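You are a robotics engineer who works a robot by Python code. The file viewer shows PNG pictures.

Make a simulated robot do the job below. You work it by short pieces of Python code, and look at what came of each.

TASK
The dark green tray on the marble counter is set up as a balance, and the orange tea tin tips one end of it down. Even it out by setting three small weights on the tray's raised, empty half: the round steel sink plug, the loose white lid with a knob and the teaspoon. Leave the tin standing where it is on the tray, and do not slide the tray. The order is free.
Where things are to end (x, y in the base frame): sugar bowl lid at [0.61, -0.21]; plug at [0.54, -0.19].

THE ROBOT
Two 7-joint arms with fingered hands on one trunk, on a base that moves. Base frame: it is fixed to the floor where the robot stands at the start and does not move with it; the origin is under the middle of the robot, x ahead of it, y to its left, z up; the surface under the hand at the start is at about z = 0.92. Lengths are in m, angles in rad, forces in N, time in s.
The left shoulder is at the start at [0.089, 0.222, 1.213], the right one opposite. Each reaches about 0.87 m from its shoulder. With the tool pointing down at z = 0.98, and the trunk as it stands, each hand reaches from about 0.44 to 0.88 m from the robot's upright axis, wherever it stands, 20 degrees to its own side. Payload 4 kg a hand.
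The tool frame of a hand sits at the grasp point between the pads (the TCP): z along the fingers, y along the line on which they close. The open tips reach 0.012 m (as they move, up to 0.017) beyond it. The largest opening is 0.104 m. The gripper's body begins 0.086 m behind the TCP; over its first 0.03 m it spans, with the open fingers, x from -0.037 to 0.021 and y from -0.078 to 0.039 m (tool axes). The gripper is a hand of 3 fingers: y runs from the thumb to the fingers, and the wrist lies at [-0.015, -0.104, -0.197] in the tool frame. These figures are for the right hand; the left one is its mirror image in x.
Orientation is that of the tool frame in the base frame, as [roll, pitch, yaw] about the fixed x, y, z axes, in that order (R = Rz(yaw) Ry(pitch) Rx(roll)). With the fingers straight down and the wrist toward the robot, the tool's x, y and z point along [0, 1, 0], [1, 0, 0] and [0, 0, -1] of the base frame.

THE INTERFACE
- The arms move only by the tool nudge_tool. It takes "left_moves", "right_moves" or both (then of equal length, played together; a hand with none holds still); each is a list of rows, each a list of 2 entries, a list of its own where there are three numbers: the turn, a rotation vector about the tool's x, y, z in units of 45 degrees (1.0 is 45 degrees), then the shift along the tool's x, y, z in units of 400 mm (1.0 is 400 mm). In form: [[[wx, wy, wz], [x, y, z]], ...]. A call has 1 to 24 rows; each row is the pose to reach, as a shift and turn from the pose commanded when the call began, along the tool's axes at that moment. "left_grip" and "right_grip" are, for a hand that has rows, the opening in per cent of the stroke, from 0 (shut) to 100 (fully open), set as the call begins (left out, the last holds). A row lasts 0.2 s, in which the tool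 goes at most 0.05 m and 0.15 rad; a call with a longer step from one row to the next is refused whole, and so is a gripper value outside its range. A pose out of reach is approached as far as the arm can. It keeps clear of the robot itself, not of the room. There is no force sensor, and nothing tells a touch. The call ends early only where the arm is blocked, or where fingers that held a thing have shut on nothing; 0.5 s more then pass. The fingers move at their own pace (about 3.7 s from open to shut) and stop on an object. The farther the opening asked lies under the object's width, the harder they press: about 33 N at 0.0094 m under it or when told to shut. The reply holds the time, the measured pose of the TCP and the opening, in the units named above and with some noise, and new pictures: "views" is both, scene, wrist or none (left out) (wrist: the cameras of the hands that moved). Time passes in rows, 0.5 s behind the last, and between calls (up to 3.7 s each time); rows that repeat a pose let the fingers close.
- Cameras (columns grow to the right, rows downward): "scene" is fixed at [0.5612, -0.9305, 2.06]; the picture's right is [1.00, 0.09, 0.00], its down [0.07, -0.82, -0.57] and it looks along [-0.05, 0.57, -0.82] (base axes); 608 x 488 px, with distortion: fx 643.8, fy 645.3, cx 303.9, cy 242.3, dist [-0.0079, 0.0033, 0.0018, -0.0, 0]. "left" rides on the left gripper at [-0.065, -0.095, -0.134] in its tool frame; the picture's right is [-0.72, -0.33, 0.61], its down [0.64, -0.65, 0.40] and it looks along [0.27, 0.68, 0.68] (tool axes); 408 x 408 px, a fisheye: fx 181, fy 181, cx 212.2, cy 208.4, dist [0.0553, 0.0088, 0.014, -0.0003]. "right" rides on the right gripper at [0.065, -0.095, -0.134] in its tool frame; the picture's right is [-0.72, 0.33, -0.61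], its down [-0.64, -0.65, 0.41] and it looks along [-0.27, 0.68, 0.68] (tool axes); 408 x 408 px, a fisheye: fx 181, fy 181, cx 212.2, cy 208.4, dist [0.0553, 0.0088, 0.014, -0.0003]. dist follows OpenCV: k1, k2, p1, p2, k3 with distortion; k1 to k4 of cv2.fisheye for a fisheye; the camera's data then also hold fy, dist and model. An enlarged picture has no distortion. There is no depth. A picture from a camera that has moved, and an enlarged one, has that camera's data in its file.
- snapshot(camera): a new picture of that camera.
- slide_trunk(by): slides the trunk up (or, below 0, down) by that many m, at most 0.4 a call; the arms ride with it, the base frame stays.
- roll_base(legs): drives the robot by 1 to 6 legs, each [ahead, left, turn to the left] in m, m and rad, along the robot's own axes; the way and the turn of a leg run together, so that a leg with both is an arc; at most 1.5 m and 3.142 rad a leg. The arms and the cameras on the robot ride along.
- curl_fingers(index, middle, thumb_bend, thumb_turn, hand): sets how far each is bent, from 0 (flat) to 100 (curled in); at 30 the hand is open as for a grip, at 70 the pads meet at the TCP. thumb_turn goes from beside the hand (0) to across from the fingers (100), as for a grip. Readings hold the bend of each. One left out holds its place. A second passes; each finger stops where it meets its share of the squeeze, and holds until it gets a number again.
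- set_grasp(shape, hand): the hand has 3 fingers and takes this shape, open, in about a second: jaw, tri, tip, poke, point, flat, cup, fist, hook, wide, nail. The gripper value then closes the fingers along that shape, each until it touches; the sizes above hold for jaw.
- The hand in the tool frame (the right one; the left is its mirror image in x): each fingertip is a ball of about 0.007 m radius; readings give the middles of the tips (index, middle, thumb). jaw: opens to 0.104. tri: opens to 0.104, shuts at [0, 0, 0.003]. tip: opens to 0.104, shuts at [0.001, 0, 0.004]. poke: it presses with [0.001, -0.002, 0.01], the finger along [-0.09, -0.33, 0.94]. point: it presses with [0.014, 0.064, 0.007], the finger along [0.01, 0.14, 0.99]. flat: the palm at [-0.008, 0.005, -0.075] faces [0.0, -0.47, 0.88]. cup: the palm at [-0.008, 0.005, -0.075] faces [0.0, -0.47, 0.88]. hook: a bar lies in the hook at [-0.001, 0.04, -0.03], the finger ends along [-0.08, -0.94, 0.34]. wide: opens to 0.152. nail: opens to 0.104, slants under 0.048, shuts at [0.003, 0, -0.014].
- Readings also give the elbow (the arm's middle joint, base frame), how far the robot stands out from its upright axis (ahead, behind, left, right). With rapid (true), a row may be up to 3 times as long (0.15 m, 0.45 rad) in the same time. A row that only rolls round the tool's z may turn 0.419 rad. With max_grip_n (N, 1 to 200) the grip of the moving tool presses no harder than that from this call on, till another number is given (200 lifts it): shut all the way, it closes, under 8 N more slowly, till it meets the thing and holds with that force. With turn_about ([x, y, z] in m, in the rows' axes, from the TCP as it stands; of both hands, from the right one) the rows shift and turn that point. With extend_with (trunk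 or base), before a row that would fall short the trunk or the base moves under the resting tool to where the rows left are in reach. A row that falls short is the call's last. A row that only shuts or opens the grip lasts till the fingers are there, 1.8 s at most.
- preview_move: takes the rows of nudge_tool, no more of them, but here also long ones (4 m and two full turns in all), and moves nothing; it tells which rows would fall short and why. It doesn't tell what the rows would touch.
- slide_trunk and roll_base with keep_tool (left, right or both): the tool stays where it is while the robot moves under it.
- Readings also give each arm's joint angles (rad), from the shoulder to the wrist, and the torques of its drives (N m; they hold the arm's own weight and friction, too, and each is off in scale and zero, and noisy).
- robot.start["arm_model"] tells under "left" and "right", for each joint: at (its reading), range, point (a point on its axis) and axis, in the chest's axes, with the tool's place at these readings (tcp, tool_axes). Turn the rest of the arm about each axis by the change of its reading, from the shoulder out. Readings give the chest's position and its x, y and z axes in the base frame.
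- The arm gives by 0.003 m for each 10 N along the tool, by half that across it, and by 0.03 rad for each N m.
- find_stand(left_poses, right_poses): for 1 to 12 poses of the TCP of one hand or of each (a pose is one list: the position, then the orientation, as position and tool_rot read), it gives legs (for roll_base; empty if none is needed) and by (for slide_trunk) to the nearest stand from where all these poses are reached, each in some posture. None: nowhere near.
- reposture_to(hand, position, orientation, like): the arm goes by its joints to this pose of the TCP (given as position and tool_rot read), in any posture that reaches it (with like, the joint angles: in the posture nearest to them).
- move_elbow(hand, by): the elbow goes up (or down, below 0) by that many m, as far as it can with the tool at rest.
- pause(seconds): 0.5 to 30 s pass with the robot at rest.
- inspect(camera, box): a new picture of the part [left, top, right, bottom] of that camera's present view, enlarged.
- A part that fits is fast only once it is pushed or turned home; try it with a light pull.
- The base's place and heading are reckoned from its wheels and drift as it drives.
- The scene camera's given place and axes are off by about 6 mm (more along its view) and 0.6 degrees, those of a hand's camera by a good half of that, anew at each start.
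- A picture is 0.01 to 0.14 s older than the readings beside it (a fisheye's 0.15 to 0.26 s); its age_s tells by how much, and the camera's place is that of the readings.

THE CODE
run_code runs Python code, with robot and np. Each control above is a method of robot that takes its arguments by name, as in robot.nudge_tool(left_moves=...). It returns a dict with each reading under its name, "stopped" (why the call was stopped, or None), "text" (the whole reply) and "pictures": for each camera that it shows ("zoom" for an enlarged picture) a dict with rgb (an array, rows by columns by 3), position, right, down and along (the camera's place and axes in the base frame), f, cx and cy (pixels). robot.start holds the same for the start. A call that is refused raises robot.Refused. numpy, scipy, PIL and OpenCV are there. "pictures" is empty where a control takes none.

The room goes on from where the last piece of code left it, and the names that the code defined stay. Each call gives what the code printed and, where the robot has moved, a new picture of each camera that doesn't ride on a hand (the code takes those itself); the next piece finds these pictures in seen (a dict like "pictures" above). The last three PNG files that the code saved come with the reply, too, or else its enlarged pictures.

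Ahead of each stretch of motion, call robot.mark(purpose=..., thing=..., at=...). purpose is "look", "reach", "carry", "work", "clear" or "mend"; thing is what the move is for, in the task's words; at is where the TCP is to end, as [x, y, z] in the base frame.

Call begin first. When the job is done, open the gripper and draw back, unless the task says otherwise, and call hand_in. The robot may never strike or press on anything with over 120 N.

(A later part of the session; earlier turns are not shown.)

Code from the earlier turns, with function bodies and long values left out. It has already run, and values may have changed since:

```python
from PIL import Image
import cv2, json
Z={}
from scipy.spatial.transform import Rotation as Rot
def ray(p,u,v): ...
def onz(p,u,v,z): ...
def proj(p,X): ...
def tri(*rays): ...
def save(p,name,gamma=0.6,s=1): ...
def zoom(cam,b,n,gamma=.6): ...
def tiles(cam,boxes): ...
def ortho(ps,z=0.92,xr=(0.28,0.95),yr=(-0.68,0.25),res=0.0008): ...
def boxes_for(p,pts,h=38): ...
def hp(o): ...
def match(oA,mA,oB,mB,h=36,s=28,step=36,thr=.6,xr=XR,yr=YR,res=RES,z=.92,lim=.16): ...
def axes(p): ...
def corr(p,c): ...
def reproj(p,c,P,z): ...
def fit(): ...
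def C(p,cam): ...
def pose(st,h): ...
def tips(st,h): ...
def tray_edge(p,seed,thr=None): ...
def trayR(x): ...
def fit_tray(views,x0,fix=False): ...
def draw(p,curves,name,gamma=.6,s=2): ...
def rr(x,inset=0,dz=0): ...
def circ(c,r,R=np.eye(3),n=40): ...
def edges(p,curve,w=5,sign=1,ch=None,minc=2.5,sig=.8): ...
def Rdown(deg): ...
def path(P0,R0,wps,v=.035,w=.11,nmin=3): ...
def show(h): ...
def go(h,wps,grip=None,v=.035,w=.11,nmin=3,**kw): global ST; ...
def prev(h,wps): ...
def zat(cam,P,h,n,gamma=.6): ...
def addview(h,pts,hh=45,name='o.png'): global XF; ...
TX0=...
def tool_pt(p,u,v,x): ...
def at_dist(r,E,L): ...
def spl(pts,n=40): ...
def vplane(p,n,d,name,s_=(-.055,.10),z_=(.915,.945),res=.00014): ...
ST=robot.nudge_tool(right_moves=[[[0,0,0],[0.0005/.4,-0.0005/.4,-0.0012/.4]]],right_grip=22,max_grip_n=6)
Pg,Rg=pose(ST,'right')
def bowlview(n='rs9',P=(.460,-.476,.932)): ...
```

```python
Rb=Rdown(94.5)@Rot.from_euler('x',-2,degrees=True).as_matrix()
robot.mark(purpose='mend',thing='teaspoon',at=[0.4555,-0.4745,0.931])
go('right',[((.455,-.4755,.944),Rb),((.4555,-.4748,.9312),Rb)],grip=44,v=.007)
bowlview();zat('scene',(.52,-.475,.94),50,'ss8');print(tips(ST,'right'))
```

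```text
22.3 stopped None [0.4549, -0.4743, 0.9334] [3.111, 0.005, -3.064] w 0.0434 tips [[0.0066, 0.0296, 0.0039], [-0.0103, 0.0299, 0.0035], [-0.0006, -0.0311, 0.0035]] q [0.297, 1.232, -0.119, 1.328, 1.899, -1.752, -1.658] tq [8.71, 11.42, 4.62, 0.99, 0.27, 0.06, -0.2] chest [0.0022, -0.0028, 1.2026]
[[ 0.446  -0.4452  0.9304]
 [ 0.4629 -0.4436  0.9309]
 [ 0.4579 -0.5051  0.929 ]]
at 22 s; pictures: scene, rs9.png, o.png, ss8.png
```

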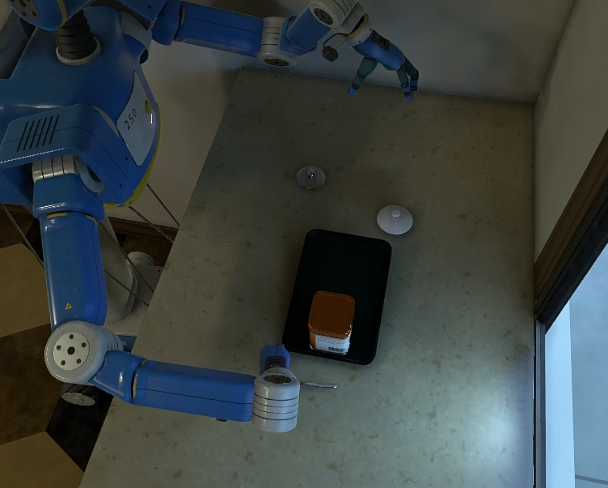

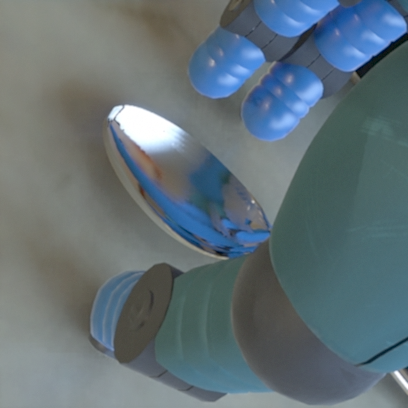

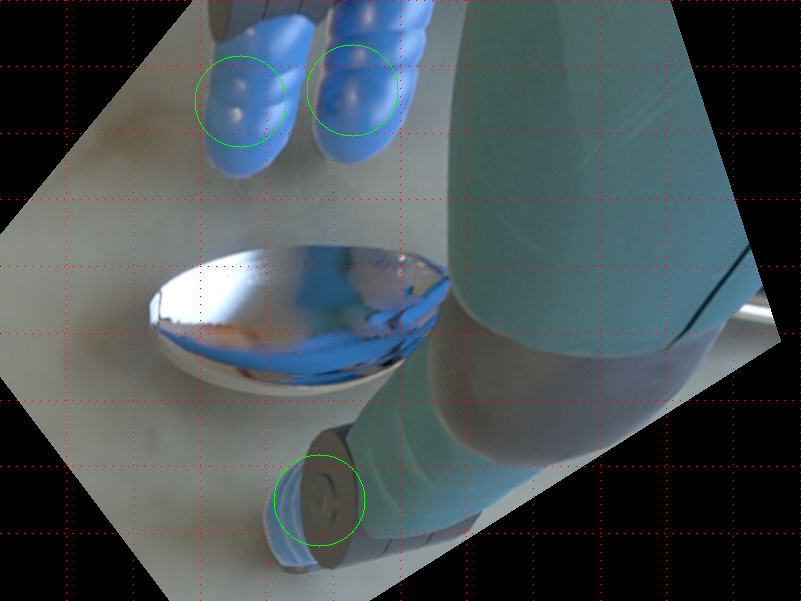

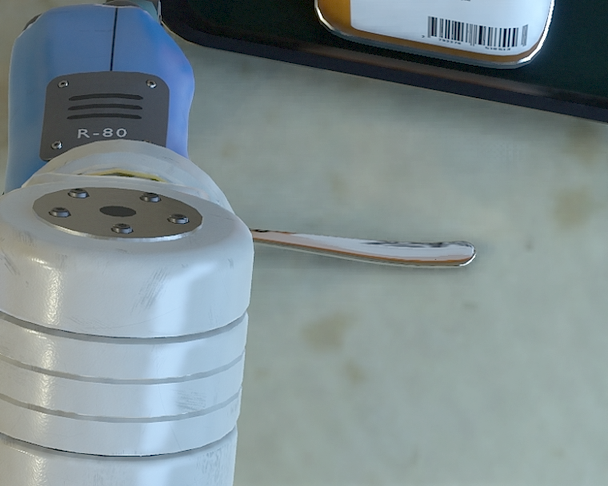

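```python
robot.mark(purpose='mend',thing='teaspoon',at=[0.515,-0.471,0.915])
go('right',[((.458,-.477,.957),Rdown(94.5))],v=.02)
ST=robot.set_grasp(shape='nail',hand='right');show('right');print(tips(ST,'right'))
zat('right',pose(ST,'right')[0]+[0,0,.01],100,'rs5');zat('scene',(.52,-.475,.94),50,'ss8')
```

```text
23.8 stopped None [0.4582, -0.4763, 0.9556] [3.141, 0.001, -3.063] w 0.0449 tips [[0.0066, 0.0296, 0.0039], [-0.0103, 0.0299, 0.0035], [-0.0006, -0.0311, 0.0035]] q [0.325, 1.262, -0.112, 1.351, 1.899, -1.775, -1.618] tq [10.17, 12.78, 4.94, 0.85, 0.52, -0.21, -0.15] chest [0.0025, -0.0031, 1.2025]
24.7 stopped None [0.4586, -0.4765, 0.9556] [3.141, 0.001, -3.063] w 0.0945 tips [[0.0004, 0.0543, 0.0038], [-0.0084, -0.0038, -0.0443], [0.0003, -0.0591, 0.0017]] q [0.326, 1.26, -0.112, 1.349, 1.899, -1.775, -1.618] tq [9.36, 12.43, 5.47, 1.2, 0.56, -0.03, -0.18] chest [0.0026, -0.0032, 1.2025]
[[ 0.4539 -0.4224  0.9518]
 [ 0.4672 -0.4797  0.9999]
 [ 0.4629 -0.5354  0.9539]]
at 25 s; pictures: scene, rs5.png, ss8.png
```

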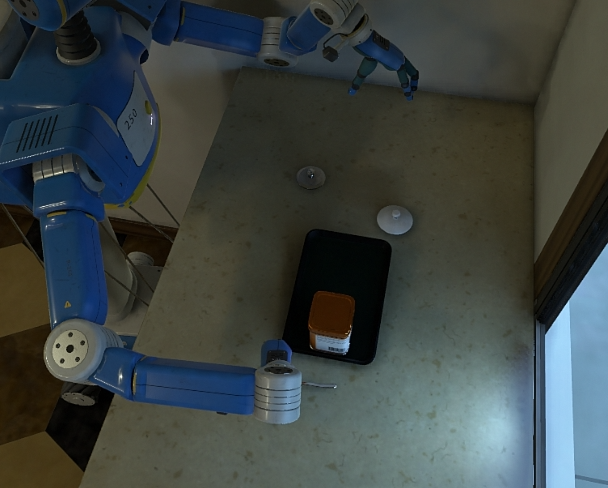

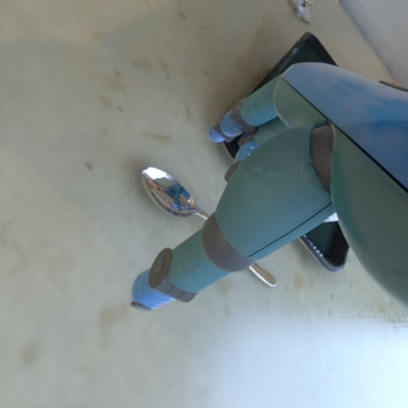

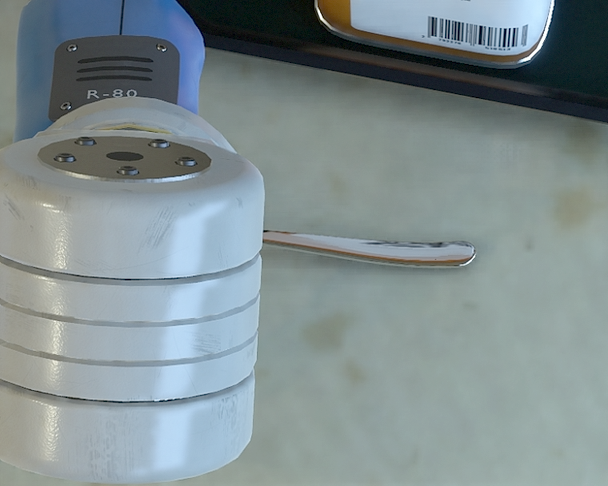

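```python
go('right',[((.483,-.475,.951),Rdown(94.5))],grip=18,v=.01,nmin=12,max_grip_n=200);print(tips(ST,'right'))
zat('right',pose(ST,'right')[0]+[0,0,.025],60,'rs5');zat('scene',(.5,-.455,.98),50,'ss8')
zat('right',pose(ST,'right')[0]+[0,0,.012],25,'rs6')
```

```text
31.1 stopped None [0.4857, -0.4758, 0.951] [3.138, -0.003, -3.06] w 0.0188 tips [[0.0024, 0.0164, -0.0142], [-0.0101, -0.0037, -0.0474], [0.0037, -0.0179, -0.0147]] q [0.443, 1.208, -0.178, 1.243, 1.848, -1.801, -1.641] tq [10.76, 12.2, 5.06, 1.68, 0.51, -0.06, -0.14] chest [0.0032, -0.0014, 1.2011]
[[ 0.482  -0.4597  0.9653]
 [ 0.4962 -0.4788  0.9984]
 [ 0.4835 -0.494   0.9656]]
at 31 s; pictures: scene, rs5.png, ss8.png, rs6.png
```

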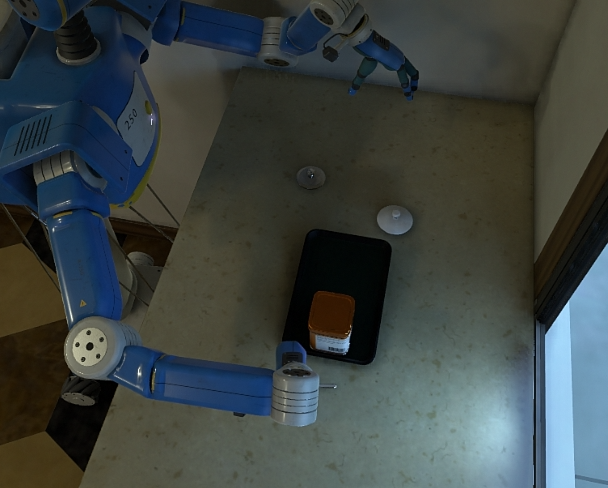

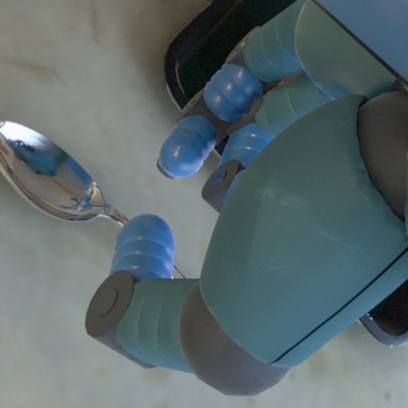

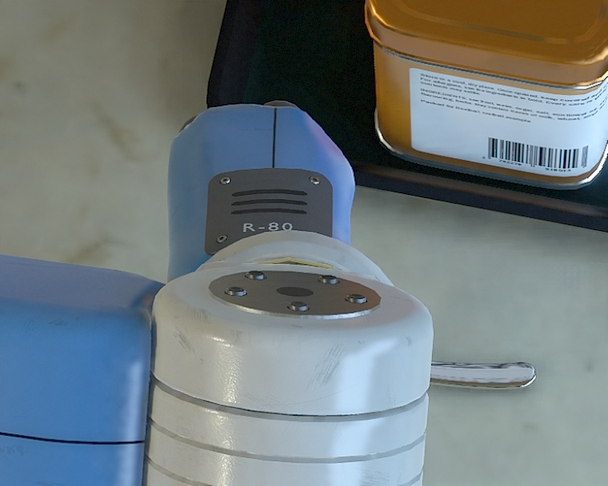

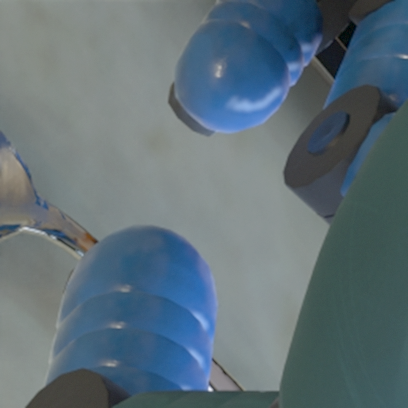

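```python
P,R=pose(ST,'right')
print('tin bottom',[onz(C(Z['ss8'],'s'),*q,.924) for q in [(376,128),(385,147),(402,158),(480,173),(588,190)]])
print('rim',[onz(C(Z['ss8'],'s'),*q,.933) for q in [(358,186),(450,203)]])
print('handle',onz(C(Z['ss8'],'s'),536,374,.923),onz(C(Z['ss8'],'s'),433,374,.9235),onz(C(Z['rs5'],'r'),108,211,.9315),onz(C(Z['rs6'],'r'),85,247,.9315),onz(C(Z['rs6'],'r'),218,385,.926))
zat('right',P+R@[0.008,.045,-.04],24,'rs7')
draw(C(Z['rs7'],'r'),[P+np.array([[.016,y,z] for z in np.arange(-.07,-.01,.002)])@R.T for y in (.04,.05,.06)],'o.png')
```

```text
tin bottom [array([ 0.5159, -0.3885,  0.924 ]), array([ 0.5193, -0.3948,  0.924 ]), array([ 0.525 , -0.3981,  0.924 ]), array([ 0.5499, -0.4011,  0.924 ]), array([ 0.5841, -0.4039,  0.924 ])]
rim [array([ 0.5123, -0.413 ,  0.933 ]), array([ 0.5413, -0.4162,  0.933 ])]
handle [ 0.5715 -0.4657  0.923 ] [ 0.5401 -0.4686  0.9235] [ 0.4812 -0.4709  0.9315] [ 0.4883 -0.47    0.9315] [ 0.5185 -0.4683  0.926 ]
at 31 s; pictures: rs7.png, o.png
```

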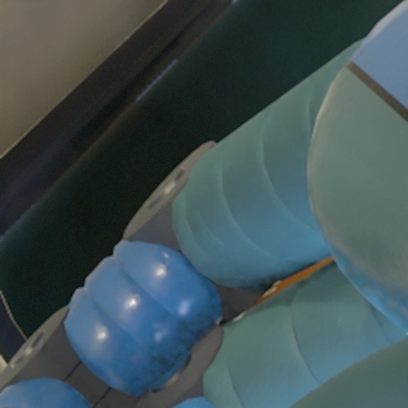

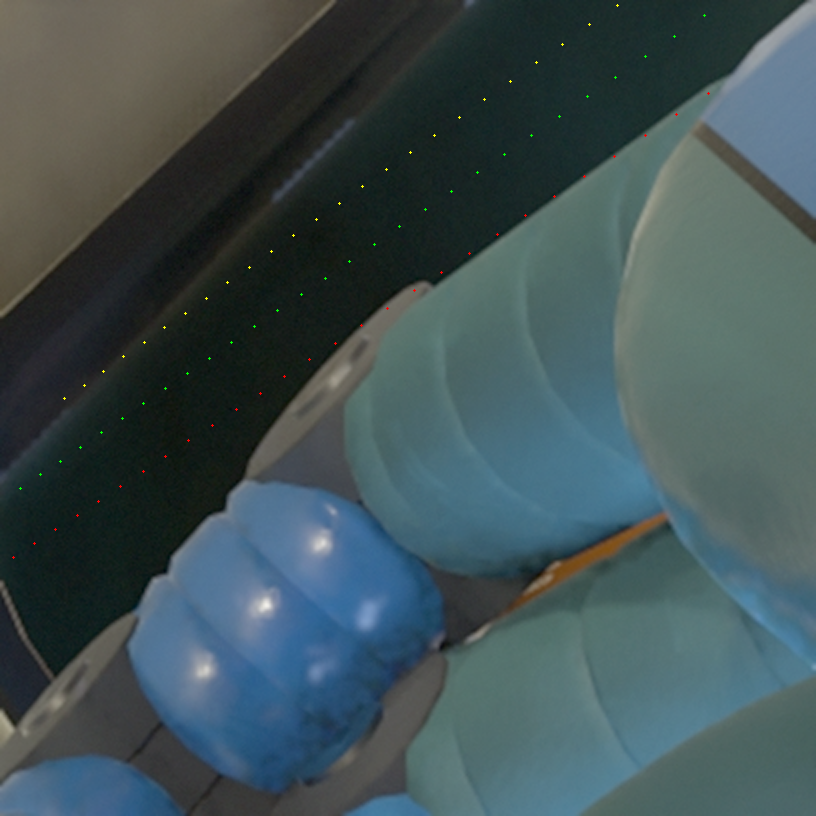

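```python
def yz(q,c,L):
    o,d=ray(C(Z['rs7'],'r'),*q);o=R.T@(o-P);d=R.T@d;k=np.linalg.norm(d[1:]);d=d/k
    b=d[1:]@(np.array(c)-o[1:]);h=L*L-(np.linalg.norm(np.array(c)-o[1:])**2-b*b);return o+d*(b+np.sqrt(max(h,0)))
print('DIP',yz((30,350),(.0164,-.0142),.0177),'PIP',yz((170,187),(.0307,-.0837),.0468))
```

```text
DIP [ 0.0086  0.0341 -0.0152] PIP [ 0.0122  0.0452 -0.0392]
at 31 s; pictures: none, as the robot has not moved
```

```python
robot.mark(purpose='mend',thing='teaspoon',at=[0.526,-0.4685,0.9148])
go('right',[((.520,-.4697,.935),Rdown(93.5)),((.526,-.4687,.9148),Rdown(93.5))],v=.012);print(tips(ST,'right'))
zat('right',pose(ST,'right')[0]+[0,0,.02],65,'rs5');zat('scene',(.53,-.455,.95),50,'ss8')
zat('right',pose(ST,'right')[0]+[0,0,.012],25,'rs6')
```

```text
32.9 stopped None [0.5234, -0.4664, 0.9135] [3.14, -0.008, -3.084] w 0.0188 tips [[0.0024, 0.0164, -0.0142], [-0.0101, -0.0037, -0.0474], [0.0037, -0.0179, -0.0147]] q [0.578, 1.091, -0.274, 1.058, 1.74, -1.775, -1.702] tq [11.61, 11.79, 4.91, 1.62, 0.44, -0.04, -0.18] chest [0.0034, -0.0014, 1.2011]
[[ 0.5202 -0.4502  0.9277]
 [ 0.5341 -0.4696  0.9608]
 [ 0.5209 -0.4845  0.9282]]
at 33 s; pictures: scene, rs5.png, ss8.png, rs6.png
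```

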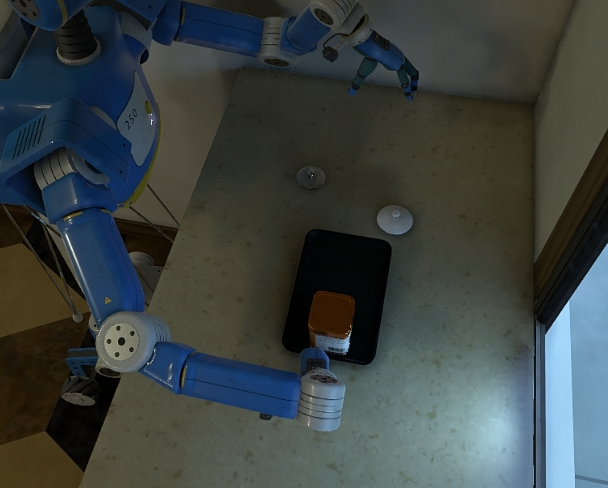

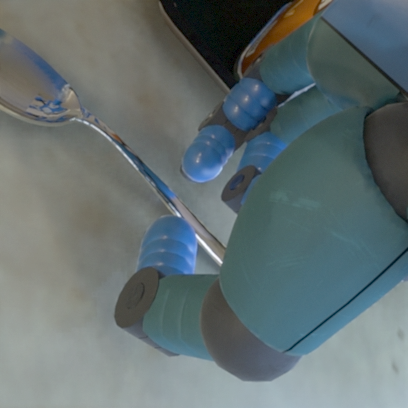

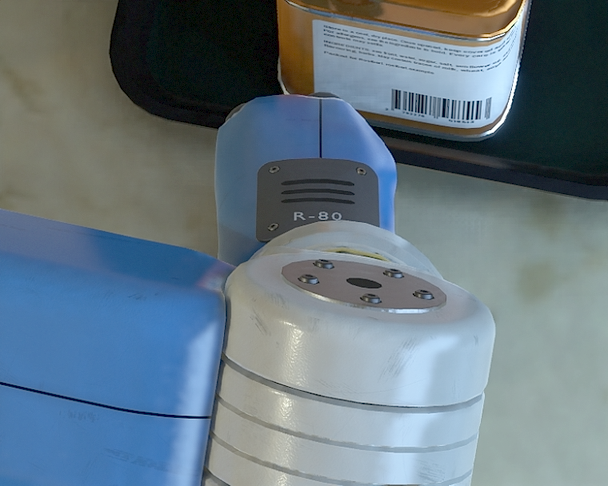

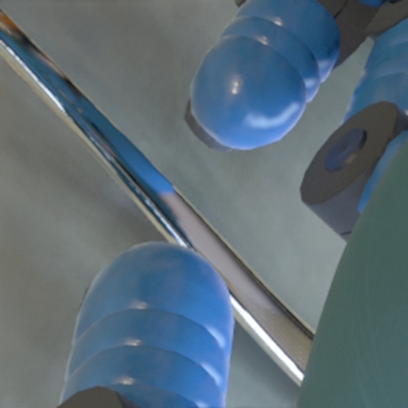

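```python
go('right',[((.5245,-.4676,.9102),Rdown(93.5))],v=.012,nmin=2);print(tips(ST,'right'))
zat('right',pose(ST,'right')[0]+[0,0,.012],25,'rs6')
```

```text
34.0 stopped None [0.5241, -0.4681, 0.9132] [-3.141, 0.002, -3.085] w 0.0202 tips [[0.0033, 0.0171, -0.0142], [-0.0101, -0.0037, -0.0474], [0.0037, -0.0179, -0.0147]] q [0.579, 1.089, -0.272, 1.044, 1.738, -1.772, -1.716] tq [10.71, 10.3, 3.91, 1.47, 0.1, 0.03, -0.21] chest [0.0021, -0.0024, 1.202]
[[ 0.5198 -0.4512  0.9274]
 [ 0.5343 -0.4712  0.9606]
 [ 0.5214 -0.4862  0.9279]]
at 34 s; pictures: scene, rs6.png
```

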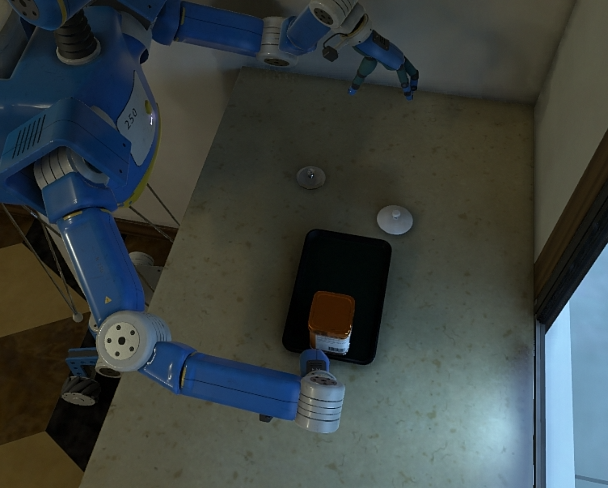

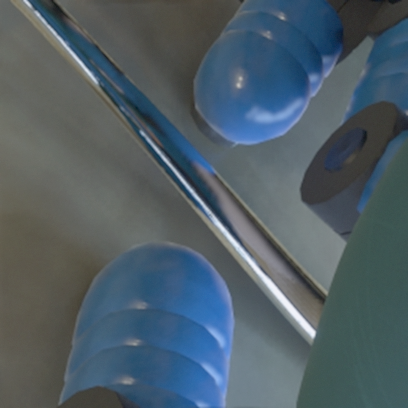

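```python
ST=robot.nudge_tool(right_moves=[[[0,0,0],[0,0,0]]],right_grip=0,max_grip_n=5);show('right');print(ST['right_bend'],tips(ST,'right'))
```

```text
35.9 stopped None [0.5241, -0.4679, 0.9132] [-3.141, 0.002, -3.085] w 0.0032 tips [[0.0039, 0.0053, -0.0143], [-0.0093, -0.0036, -0.054], [0.0021, -0.0127, -0.0155]] q [0.579, 1.087, -0.272, 1.044, 1.737, -1.77, -1.716] tq [10.66, 11.45, 3.99, 1.38, 0.15, 0.04, -0.16] chest [0.002, -0.0022, 1.2019]
[76.0, 97.0, 50.0, 100.0] [[ 0.5199 -0.4628  0.9275]
 [ 0.5335 -0.4709  0.9672]
 [ 0.5227 -0.4807  0.9287]]
at 36 s; pictures: scene
```

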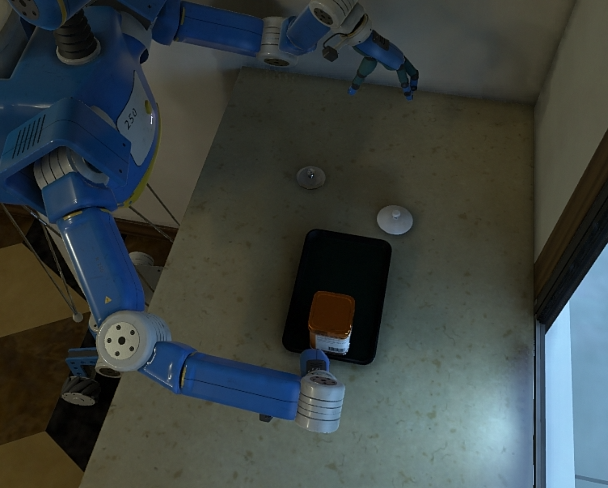

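```python
print(robot.preview_move(right_moves=[[[0,0,0],[0,0,0]]])['text'])
zat('right',pose(ST,'right')[0]+[-.01,0,.02],80,'rs5');zat('right',pose(ST,'right')[0]+[0,0,.012],25,'rs6')
```

```text
every row is in reach
right fingertips at the last pose, as now bent (base frame): [[0.52, -0.464, 0.924], [0.534, -0.472, 0.965], [0.523, -0.481, 0.925]]
at 36 s; pictures: scene, rs5.png, rs6.png
```

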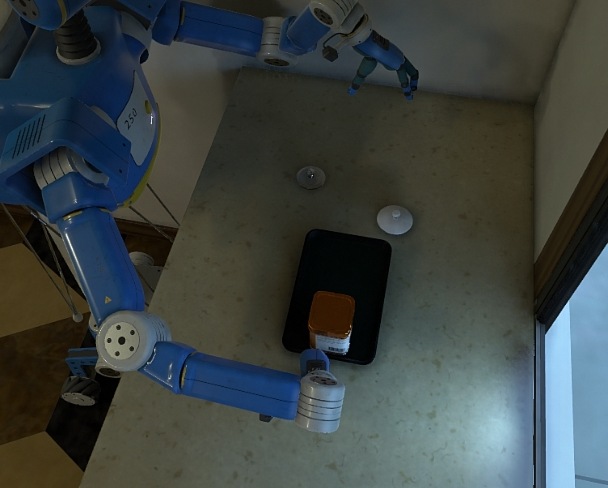

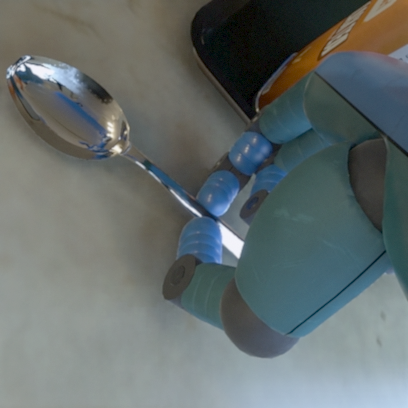

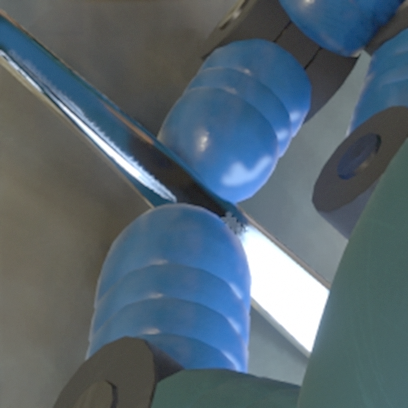

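```python
Pg,Rg=pose(ST,'right');Zg=dict(Z['rs5'])
robot.mark(purpose='carry',thing='teaspoon',at=[0.59,-0.263,0.935])
ST=robot.nudge_tool(right_moves=[[[0,0,0],[0,-.0005*i/.4,-z/.4]] for i,z in enumerate([.004,.012,.020,.028,.034])]);show('right');print(tips(ST,'right'))
zat('right',pose(ST,'right')[0]+[-.01,0,.02],80,'rs7');zat('right',pose(ST,'right')[0]+[0,0,.012],25,'rs8')
```

```text
37.4 stopped None [0.5247, -0.4704, 0.9444] [-3.141, 0.004, -3.085] w 0.0 tips [[0.0037, 0.0031, -0.0147], [-0.0092, -0.0033, -0.0578], [0.0023, -0.011, -0.0149]] q [0.599, 1.122, -0.248, 1.079, 1.759, -1.813, -1.669] tq [12.42, 11.34, 4.77, 1.58, 0.51, -0.16, -0.2] chest [0.0044, -0.0016, 1.2014]
[[ 0.5208 -0.4675  0.9591]
 [ 0.5338 -0.4732  1.0022]
 [ 0.523  -0.4815  0.9593]]
at 37 s; pictures: scene, rs7.png, rs8.png
```

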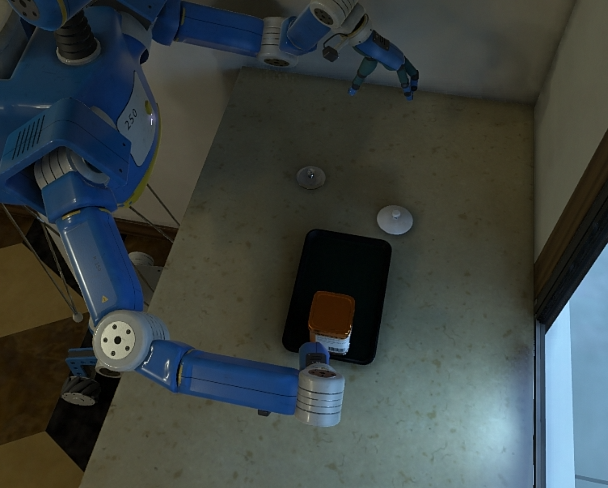

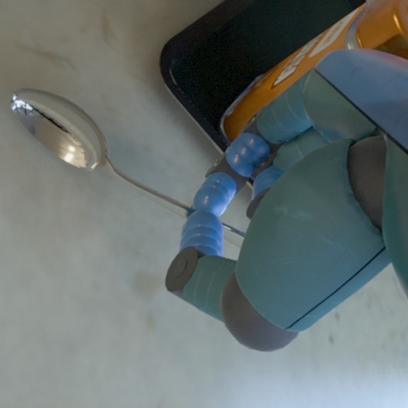

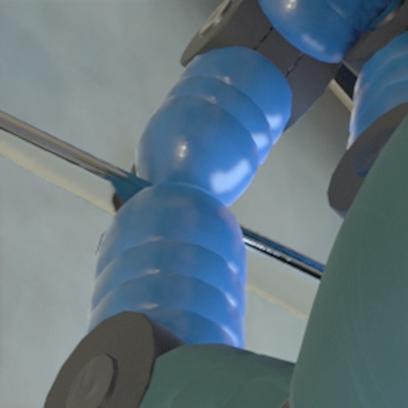

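```python
P,R=pose(ST,'right')
zat('right',P+[-.0,0,.02],100,'rs7');zat('right',P+[-.003,-.004,.010],12,'rs8');zat('scene',(.53,-.47,.95),50,'ss8')
R4=robot.snapshot(camera='right')['pictures']['right'];save(R4,'r.png',s=2)
print(robot.preview_move(right_moves=[[[0,0,0],[0,0,0]]])['text'])
save(Z['rs7'],'rs7.png',s=2);save(Z['rs8'],'rs8.png',s=2)
```

```text
every row is in reach
right fingertips at the last pose, as now bent (base frame): [[0.52, -0.468, 0.958], [0.533, -0.473, 1.002], [0.523, -0.481, 0.959]]
at 37 s; pictures: scene, r.png, rs7.png, rs8.png
```

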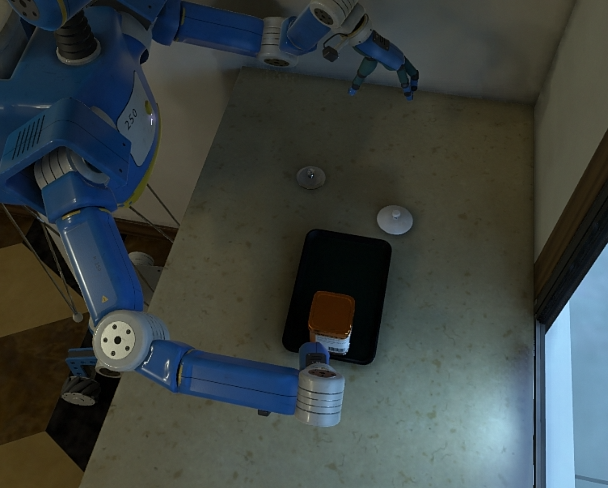

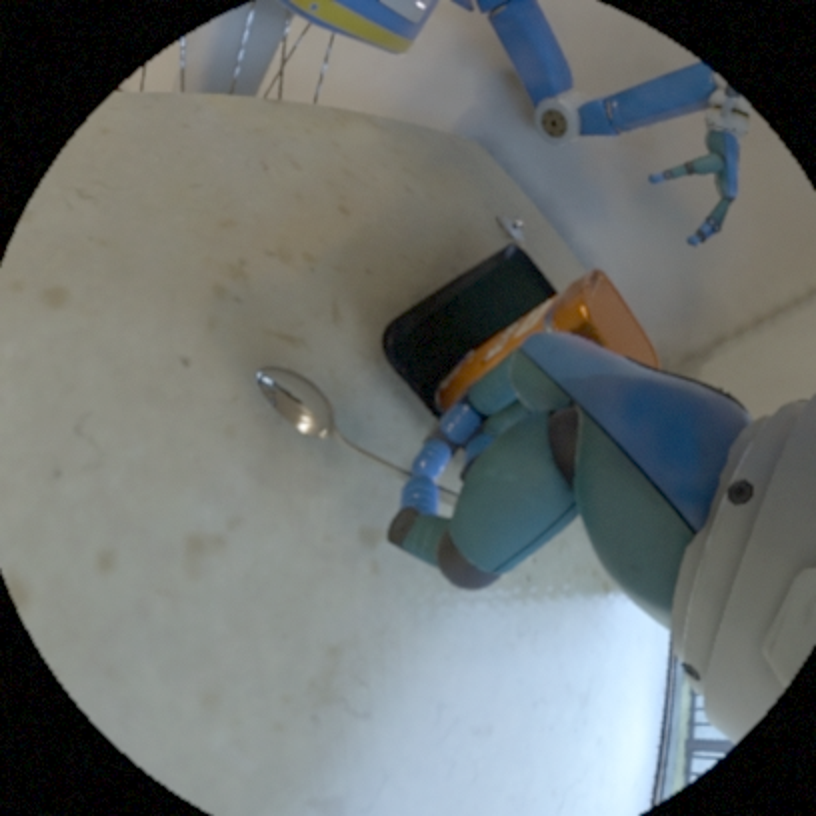

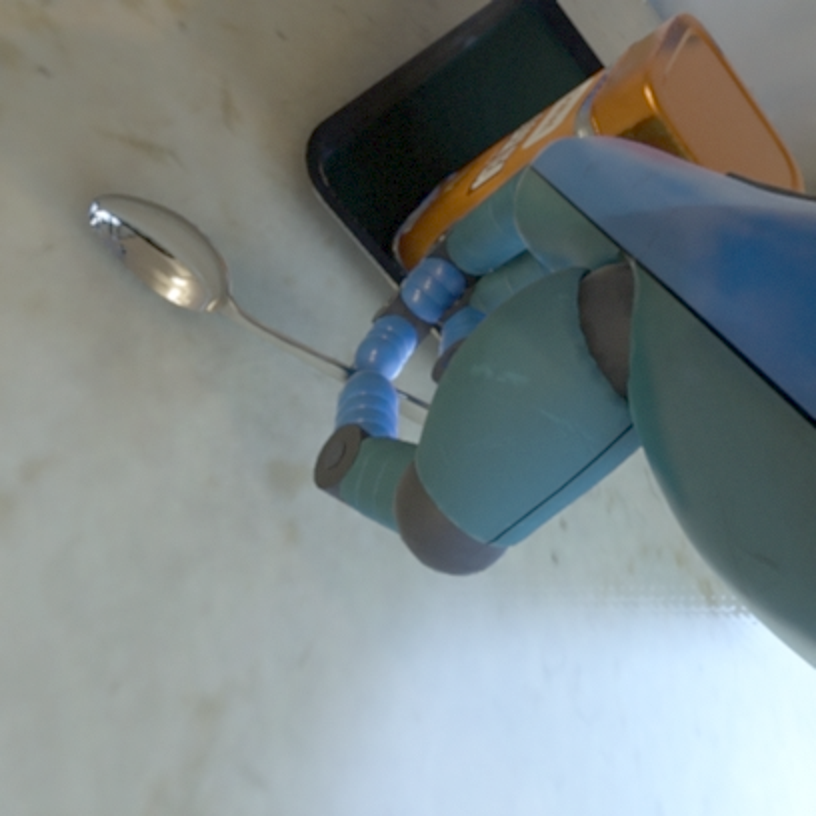

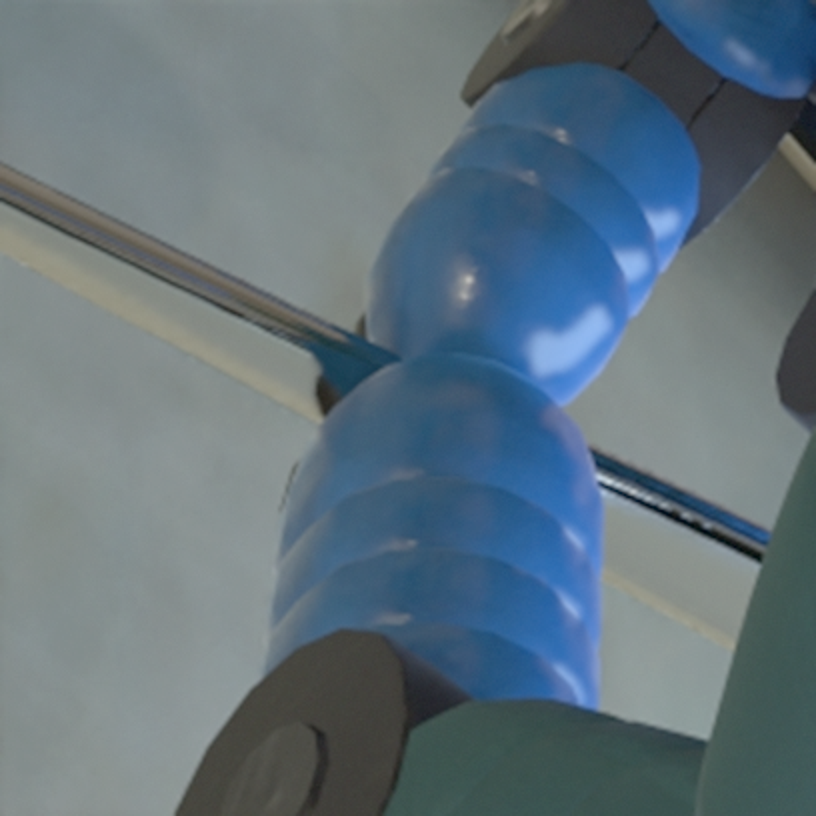

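```python
def tool_y(p,u,v,y):
    o,d=ray(p,u,v);o=R.T@(o-P);d=R.T@d;return o+d*(y-o[1])/d[1]
p7=C(Z['rs7'],'r');p8=C(Z['rs8'],'r')
for q in [(0,90),(0,128),(160,166),(160,209),(300,236),(302,290),(380,273),(366,325)]: print(q,tool_y(p8,*q,-.0042))
pin=P+R@[.003,-.004,-.011]
for nm,q,L in [('neck',(112.5,151),.042),('tip',(44.5,105),.088)]:
    Q,h=at_dist(ray(p7,*q),pin,L);print(nm,h,Q,[R.T@(x-P) for x in Q],[tool_y(p7,*q,y) for y in (-.004,-.008,0)])
```

```text
(0, 90) [ 0.0278 -0.0042 -0.0032]
(0, 128) [ 0.0241 -0.0042  0.0023]
(160, 166) [ 0.011  -0.0042 -0.0107]
(160, 209) [ 0.0062 -0.0042 -0.0047]
(300, 236) [-0.0041 -0.0042 -0.0168]
(302, 290) [-0.0109 -0.0042 -0.0097]
(380, 273) [-0.0123 -0.0042 -0.0206]
(366, 325) [-0.0185 -0.0042 -0.0122]
neck -0.00018611513279324031 [array([ 0.4788, -0.4801,  0.9474]), array([ 0.4788, -0.4801,  0.9474])] [array([ 0.0463, -0.0071, -0.0031]), array([ 0.0463, -0.0071, -0.0031])] [array([ 0.0457, -0.004 ,  0.0015]), array([ 0.0465, -0.008 , -0.0045]), array([0.0449, 0.    , 0.0075])]
tip 0.0010615050363409397 [array([ 0.4479, -0.5105,  0.9865]), array([ 0.4371, -0.4766,  0.932 ])] [array([ 0.0788, -0.0357, -0.0424]), array([ 0.0879, -0.0012,  0.0121])] [array([ 0.0871, -0.004 ,  0.0076]), array([ 0.0861, -0.008 ,  0.0013]), array([0.0882, 0.    , 0.0139])]
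at 37 s; pictures: none, as the robot has not moved
```

```python
ST=robot.nudge_tool(right_moves=[[[0,0,0],[0,0,-z/.4]] for z in [.004,.010,.016,.020]]);show('right');print(tips(ST,'right'))
P,R=pose(ST,'right')
zat('right',P+[-.0,0,.02],100,'rs7');zat('right',P+[-.003,-.004,.010],12,'rs8')
save(Z['rs7'],'rs7.png',s=2);save(Z['rs8'],'rs8.png',s=2)
```

```text
38.6 stopped None [0.5241, -0.4715, 0.9654] [-3.141, 0.004, -3.083] w 0.0 tips [[0.0037, 0.0031, -0.0147], [-0.0092, -0.0033, -0.0578], [0.0023, -0.011, -0.0149]] q [0.621, 1.138, -0.237, 1.089, 1.772, -1.841, -1.642] tq [13.16, 11.98, 4.64, 1.29, 0.55, -0.16, -0.16] chest [0.0044, -0.0016, 1.2014]
[[ 0.5202 -0.4686  0.9801]
 [ 0.5332 -0.4742  1.0232]
 [ 0.5224 -0.4826  0.9803]]
at 39 s; pictures: scene, rs7.png, rs8.png
```

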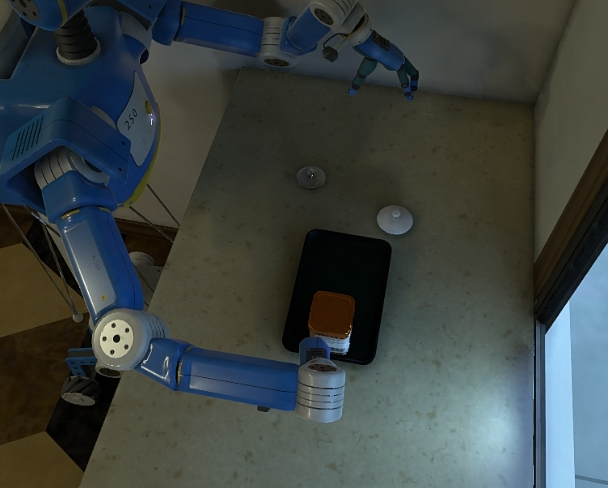

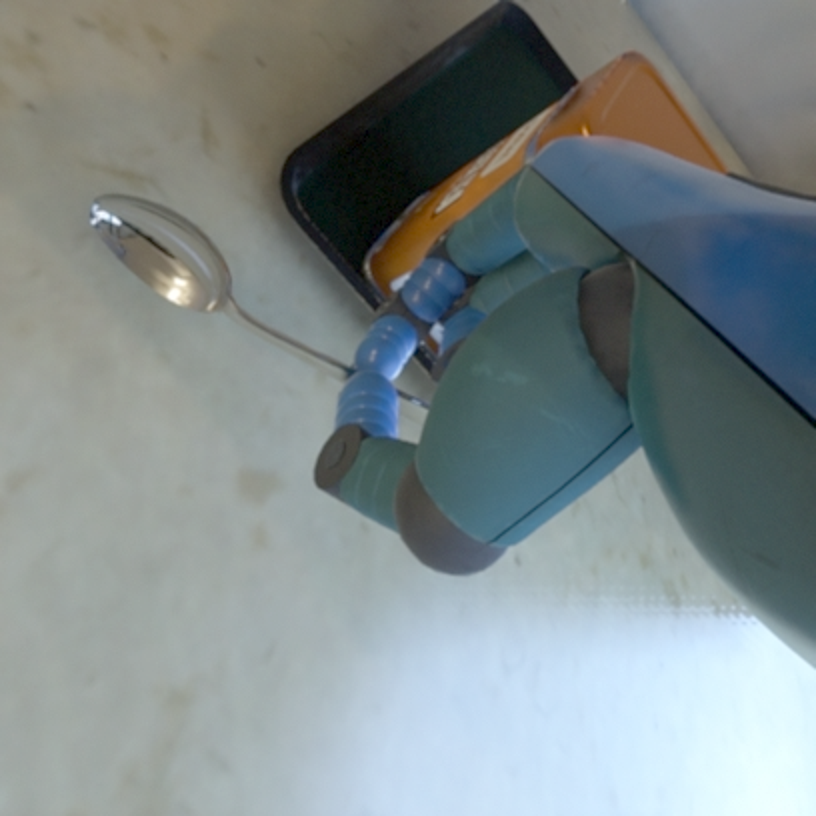

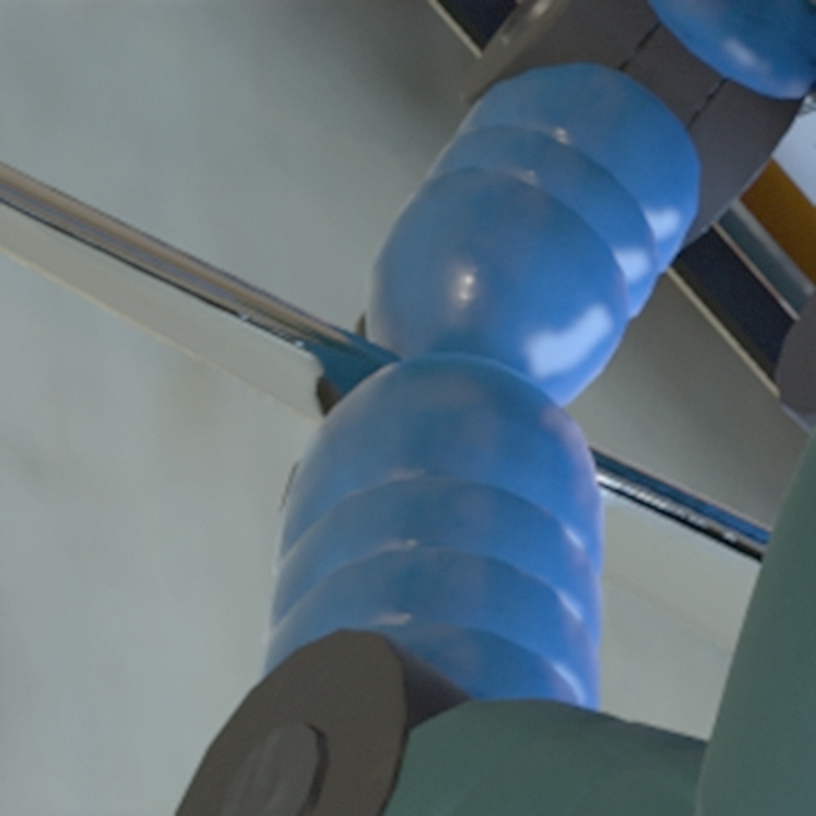

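```python
def Rl(yaw,lean,pit=0): return Rdown(yaw)@Rot.from_euler('y',pit,degrees=True).as_matrix()@Rot.from_euler('x',lean,degrees=True).as_matrix()
print(Rl(78,25,6))
pinT=np.array([.003,-.004,-.0147])
for lean in (22,30):
    Rf=Rl(79,lean,6)
    w=[((.462,-.470,.985),Rl(88,3)),((.438,-.39,1.0),Rl(83,8,2)),((.462,-.28,1.003),Rl(80,lean-6,4)),(np.array([.585,-.255,1.015])-Rf@pinT,Rf)]
    prev('right',w+[(np.array([.59,-.262,.965])-Rf@pinT,Rf)])
```

```text
[[-0.9728  0.1452 -0.1805]
 [ 0.2068  0.8957 -0.3937]
 [ 0.1045 -0.4203 -0.9013]]
every row is in reach
right fingertips at the last pose, as now bent (base frame): [[0.59, -0.255, 0.96], [0.609, -0.248, 1.001], [0.59, -0.267, 0.966]]
every row is in reach
right fingertips at the last pose, as now bent (base frame): [[0.589, -0.255, 0.96], [0.609, -0.243, 0.998], [0.59, -0.266, 0.967]]
at 39 s; pictures: scene
```

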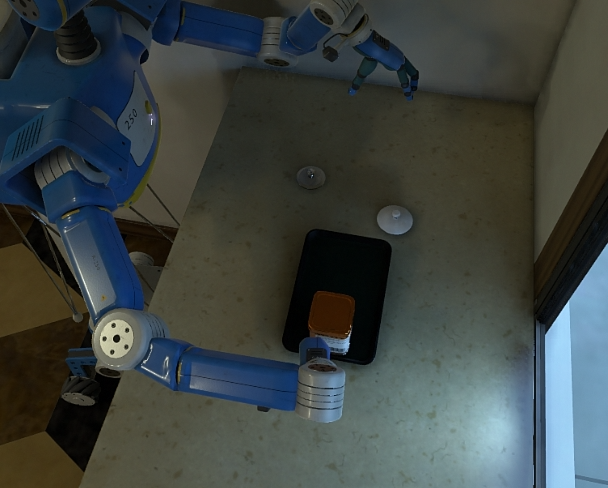

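```python
RT=trayR(TX0);FC=TX0[:3]-.012*RT[:,2]
def totray(X): return (np.atleast_2d(X)-FC)@RT
def fromtray(q): return FC+np.array(q)@RT.T
print(totray([[.5535,-.3793,1.0411],[.522,-.3396,1.045],[.5921,-.3472,1.045],[.5152,-.4073,1.037]]))
def dtin(X):
    q=np.abs(totray(X)-[0,-.0855,.058])-[.039,.039,.058];return np.linalg.norm(np.maximum(q,0),axis=1)+np.minimum(q.max(1),0)
HP=np.array([[-.046,-.002,-.03,.006],[-.02,-.003,-.02,.006],[.088,0,.014,.006],[.066,0,.008,.016],[.003,.045,-.039,.012],[.003,.028,-.016,.011],[.003,-.034,-.018,.013],[0,-.035,-.055,.016],[-.015,.03,-.084,.016],[-.015,-.08,-.113,.003],[-.05,-.056,-.134,.003],[.065,-.095,-.134,.022],[-.015,-.104,-.197,.06]])
def check(w,v):
    P0,R0_=pose(ST,'right');out=[]
    for r in path(P0,R0_,w,v):
        Pp=P0+R0_@np.array(r[1])*.4;Rr=R0_@Rot.from_rotvec(np.array(r[0])*np.pi/4).as_matrix();X=Pp+HP[:,:3]@Rr.T
        d=dtin(X)-HP[:,3];out.append([*Pp,d.min(),d.argmin(),(totray(X)[:,2]-HP[:,3]).min()])
    return np.array(out)
Rf=Rl(79,25,6)
w=[((.462,-.470,.985),Rl(88,3)),((.438,-.39,1.0),Rl(83,8,2)),((.465,-.283,1.003),Rl(80,19,4)),(np.array([.585,-.258,1.005])-Rf@pinT,Rf)]
c=check(w,.025);print(c)
if c[:,3].min()>.01:
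    robot.mark(purpose='carry',thing='teaspoon',at=[0.588,-0.266,0.95])
    go('right',w,v=.025);P,R=pose(ST,'right')
    zat('right',P+R@[0.01,0,-.02],100,'rs7');save(Z['rs7'],'rs7.png',s=2);zat('scene',(.56,-.255,.99),55,'ss8')
```

```text
[[-0.     -0.0861  0.1141]
 [-0.0359 -0.0501  0.114 ]
 [ 0.0346 -0.0496  0.1141]
 [-0.0348 -0.1186  0.1135]]
[[ 0.5191 -0.4715  0.9668  0.0048  4.      0.0275]
 [ 0.5047 -0.4714  0.9709  0.0074  4.      0.0317]
 [ 0.4832 -0.471   0.9773  0.0199  8.      0.038 ]
 [ 0.4646 -0.4702  0.9838  0.031   8.      0.0445]
 [ 0.4539 -0.4625  0.9893  0.0367  8.      0.0494]
 [ 0.4451 -0.4392  0.9945  0.0303  0.      0.0526]
 [ 0.4394 -0.4098  0.9984  0.0184  0.      0.054 ]
 [ 0.4381 -0.384   1.0003  0.022   0.      0.0537]
 [ 0.4406 -0.3572  1.0013  0.0223  0.      0.0523]
 [ 0.4458 -0.3289  1.0021  0.02    0.      0.0505]
 [ 0.4531 -0.3038  1.0027  0.0278  0.      0.0488]
 [ 0.4618 -0.2864  1.003   0.0413  0.      0.0476]
 [ 0.4726 -0.2784  1.0027  0.0475  6.      0.0469]
 [ 0.4896 -0.272   1.0013  0.0381  6.      0.0452]
 [ 0.5122 -0.2668  0.9989  0.0316  6.      0.0425]
 [ 0.5393 -0.2631  0.9957  0.0352  6.      0.0391]
 [ 0.5645 -0.2613  0.9925  0.04    6.      0.0359]
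 [ 0.5805 -0.2608  0.9905  0.0422  6.      0.0338]
 [ 0.5859 -0.2608  0.9898  0.0428  6.      0.0331]]
at 39 s; pictures: none, as the robot has not moved
```

```python
robot.mark(purpose='carry',thing='teaspoon',at=[0.588,-0.266,0.95])
w[0]=((.460,-.472,.985),Rl(88,3))
go('right',w,v=.025);P,R=pose(ST,'right')
zat('right',P+R@[0.01,0,-.02],100,'rs7');save(Z['rs7'],'rs7.png',s=2);zat('scene',(.56,-.255,.99),55,'ss8')
```

```text
42.7 stopped None [0.5864, -0.2603, 0.9884] [-2.709, -0.099, 2.957] w 0.0 tips [[0.0046, 0.0031, -0.0132], [-0.0092, -0.0033, -0.0578], [0.0034, -0.01, -0.0149]] q [1.004, 0.876, -0.649, 1.381, 1.452, -1.765, -0.782] tq [16.25, 7.18, 5.25, 1.97, 0.19, 0.21, -0.17] chest [0.0042, -0.001, 1.2025]
at 43 s; pictures: scene, rs7.png, ss8.png
```

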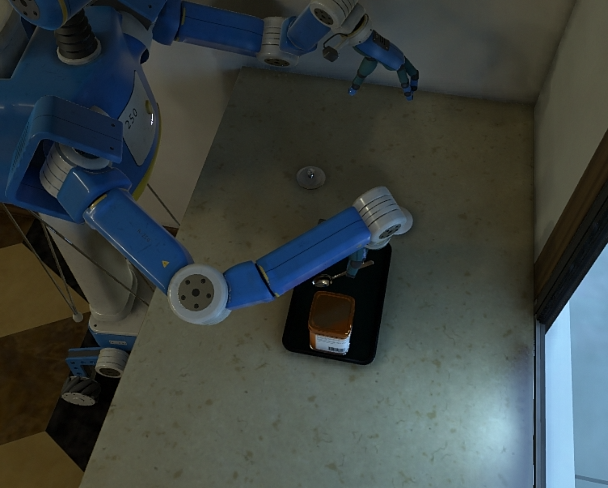

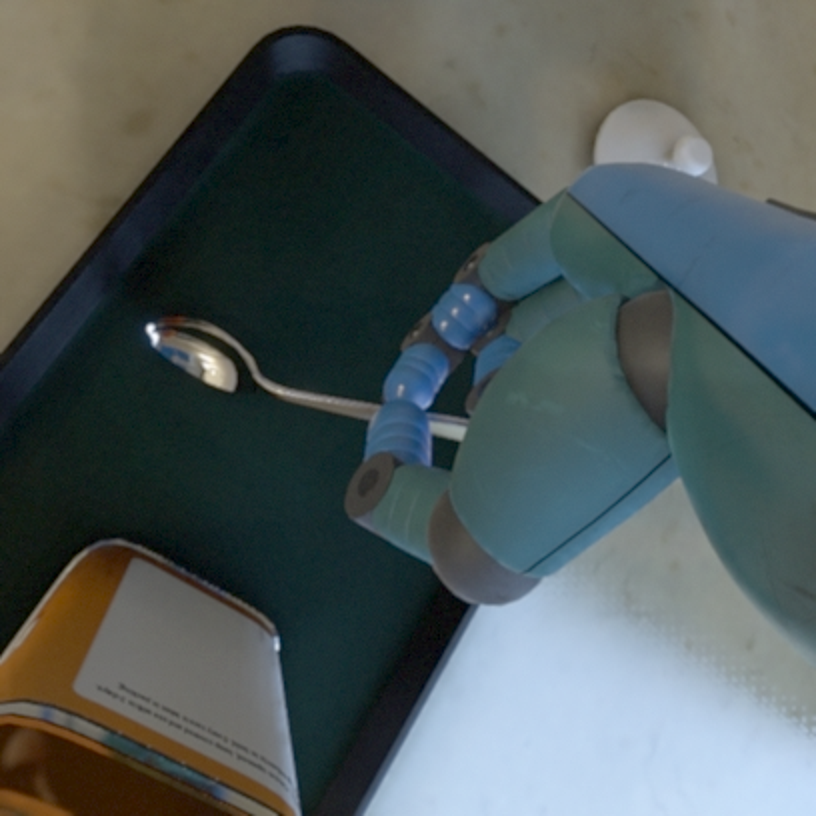

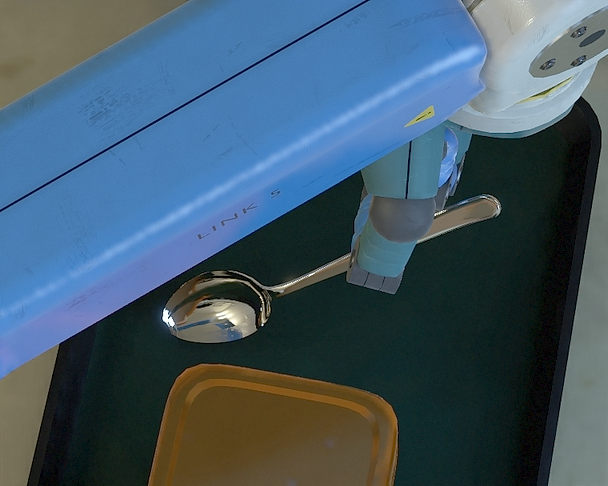

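```python
zat('right',P+R@[0.035,0,.0],50,'rs9');save(Z['rs9'],'rs9.png',s=2);zat('scene',(.56,-.255,.99),35,'ss9')
p7=C(Z['rs7'],'r');s8=C(Z['ss8'],'s')
SP={}
for nm,a,b in [('tip',(72.5,164),(163,318)),('neck',(131,190),(272,292)),('h',(186,205),(349,263))]:
    X,e=tri(ray(p7,*a),ray(s8,*b));SP[nm]=X;print(nm,X,e[0],'tool',R.T@(X-P),'tray',totray(X))
Q,h=at_dist(ray(s8,501,204),SP['neck'],.0935);print(Q,[R.T@(x-P) for x in Q],totray(Q))
print('pin',totray(P+R@pinT))
```

```text
tip [ 0.5111 -0.2651  0.9513] 0.00023207277977590083 tool [0.0691 0.0016 0.0479] tray [[-0.055   0.0119  0.0128]]
neck [ 0.5494 -0.2654  0.9754] 0.0002798785157646062 tool [ 0.034  -0.0038  0.0199] tray [[-0.017   0.0186  0.0364]]
h [ 0.577  -0.2616  0.9937] 0.0011723221970779995 tool [ 0.0095 -0.0045 -0.0027] tray [[0.0099 0.0276 0.0539]]
[array([ 0.6262, -0.255 ,  1.0275]), array([ 0.6301, -0.2184,  0.9713])] [array([-0.0341, -0.0065, -0.044 ]), array([-0.0368,  0.0503, -0.0084])] [[0.058  0.0434 0.0863]
 [0.0578 0.0738 0.0264]]
pin [[0.0178 0.0336 0.0633]]
at 43 s; pictures: rs9.png, ss9.png
```

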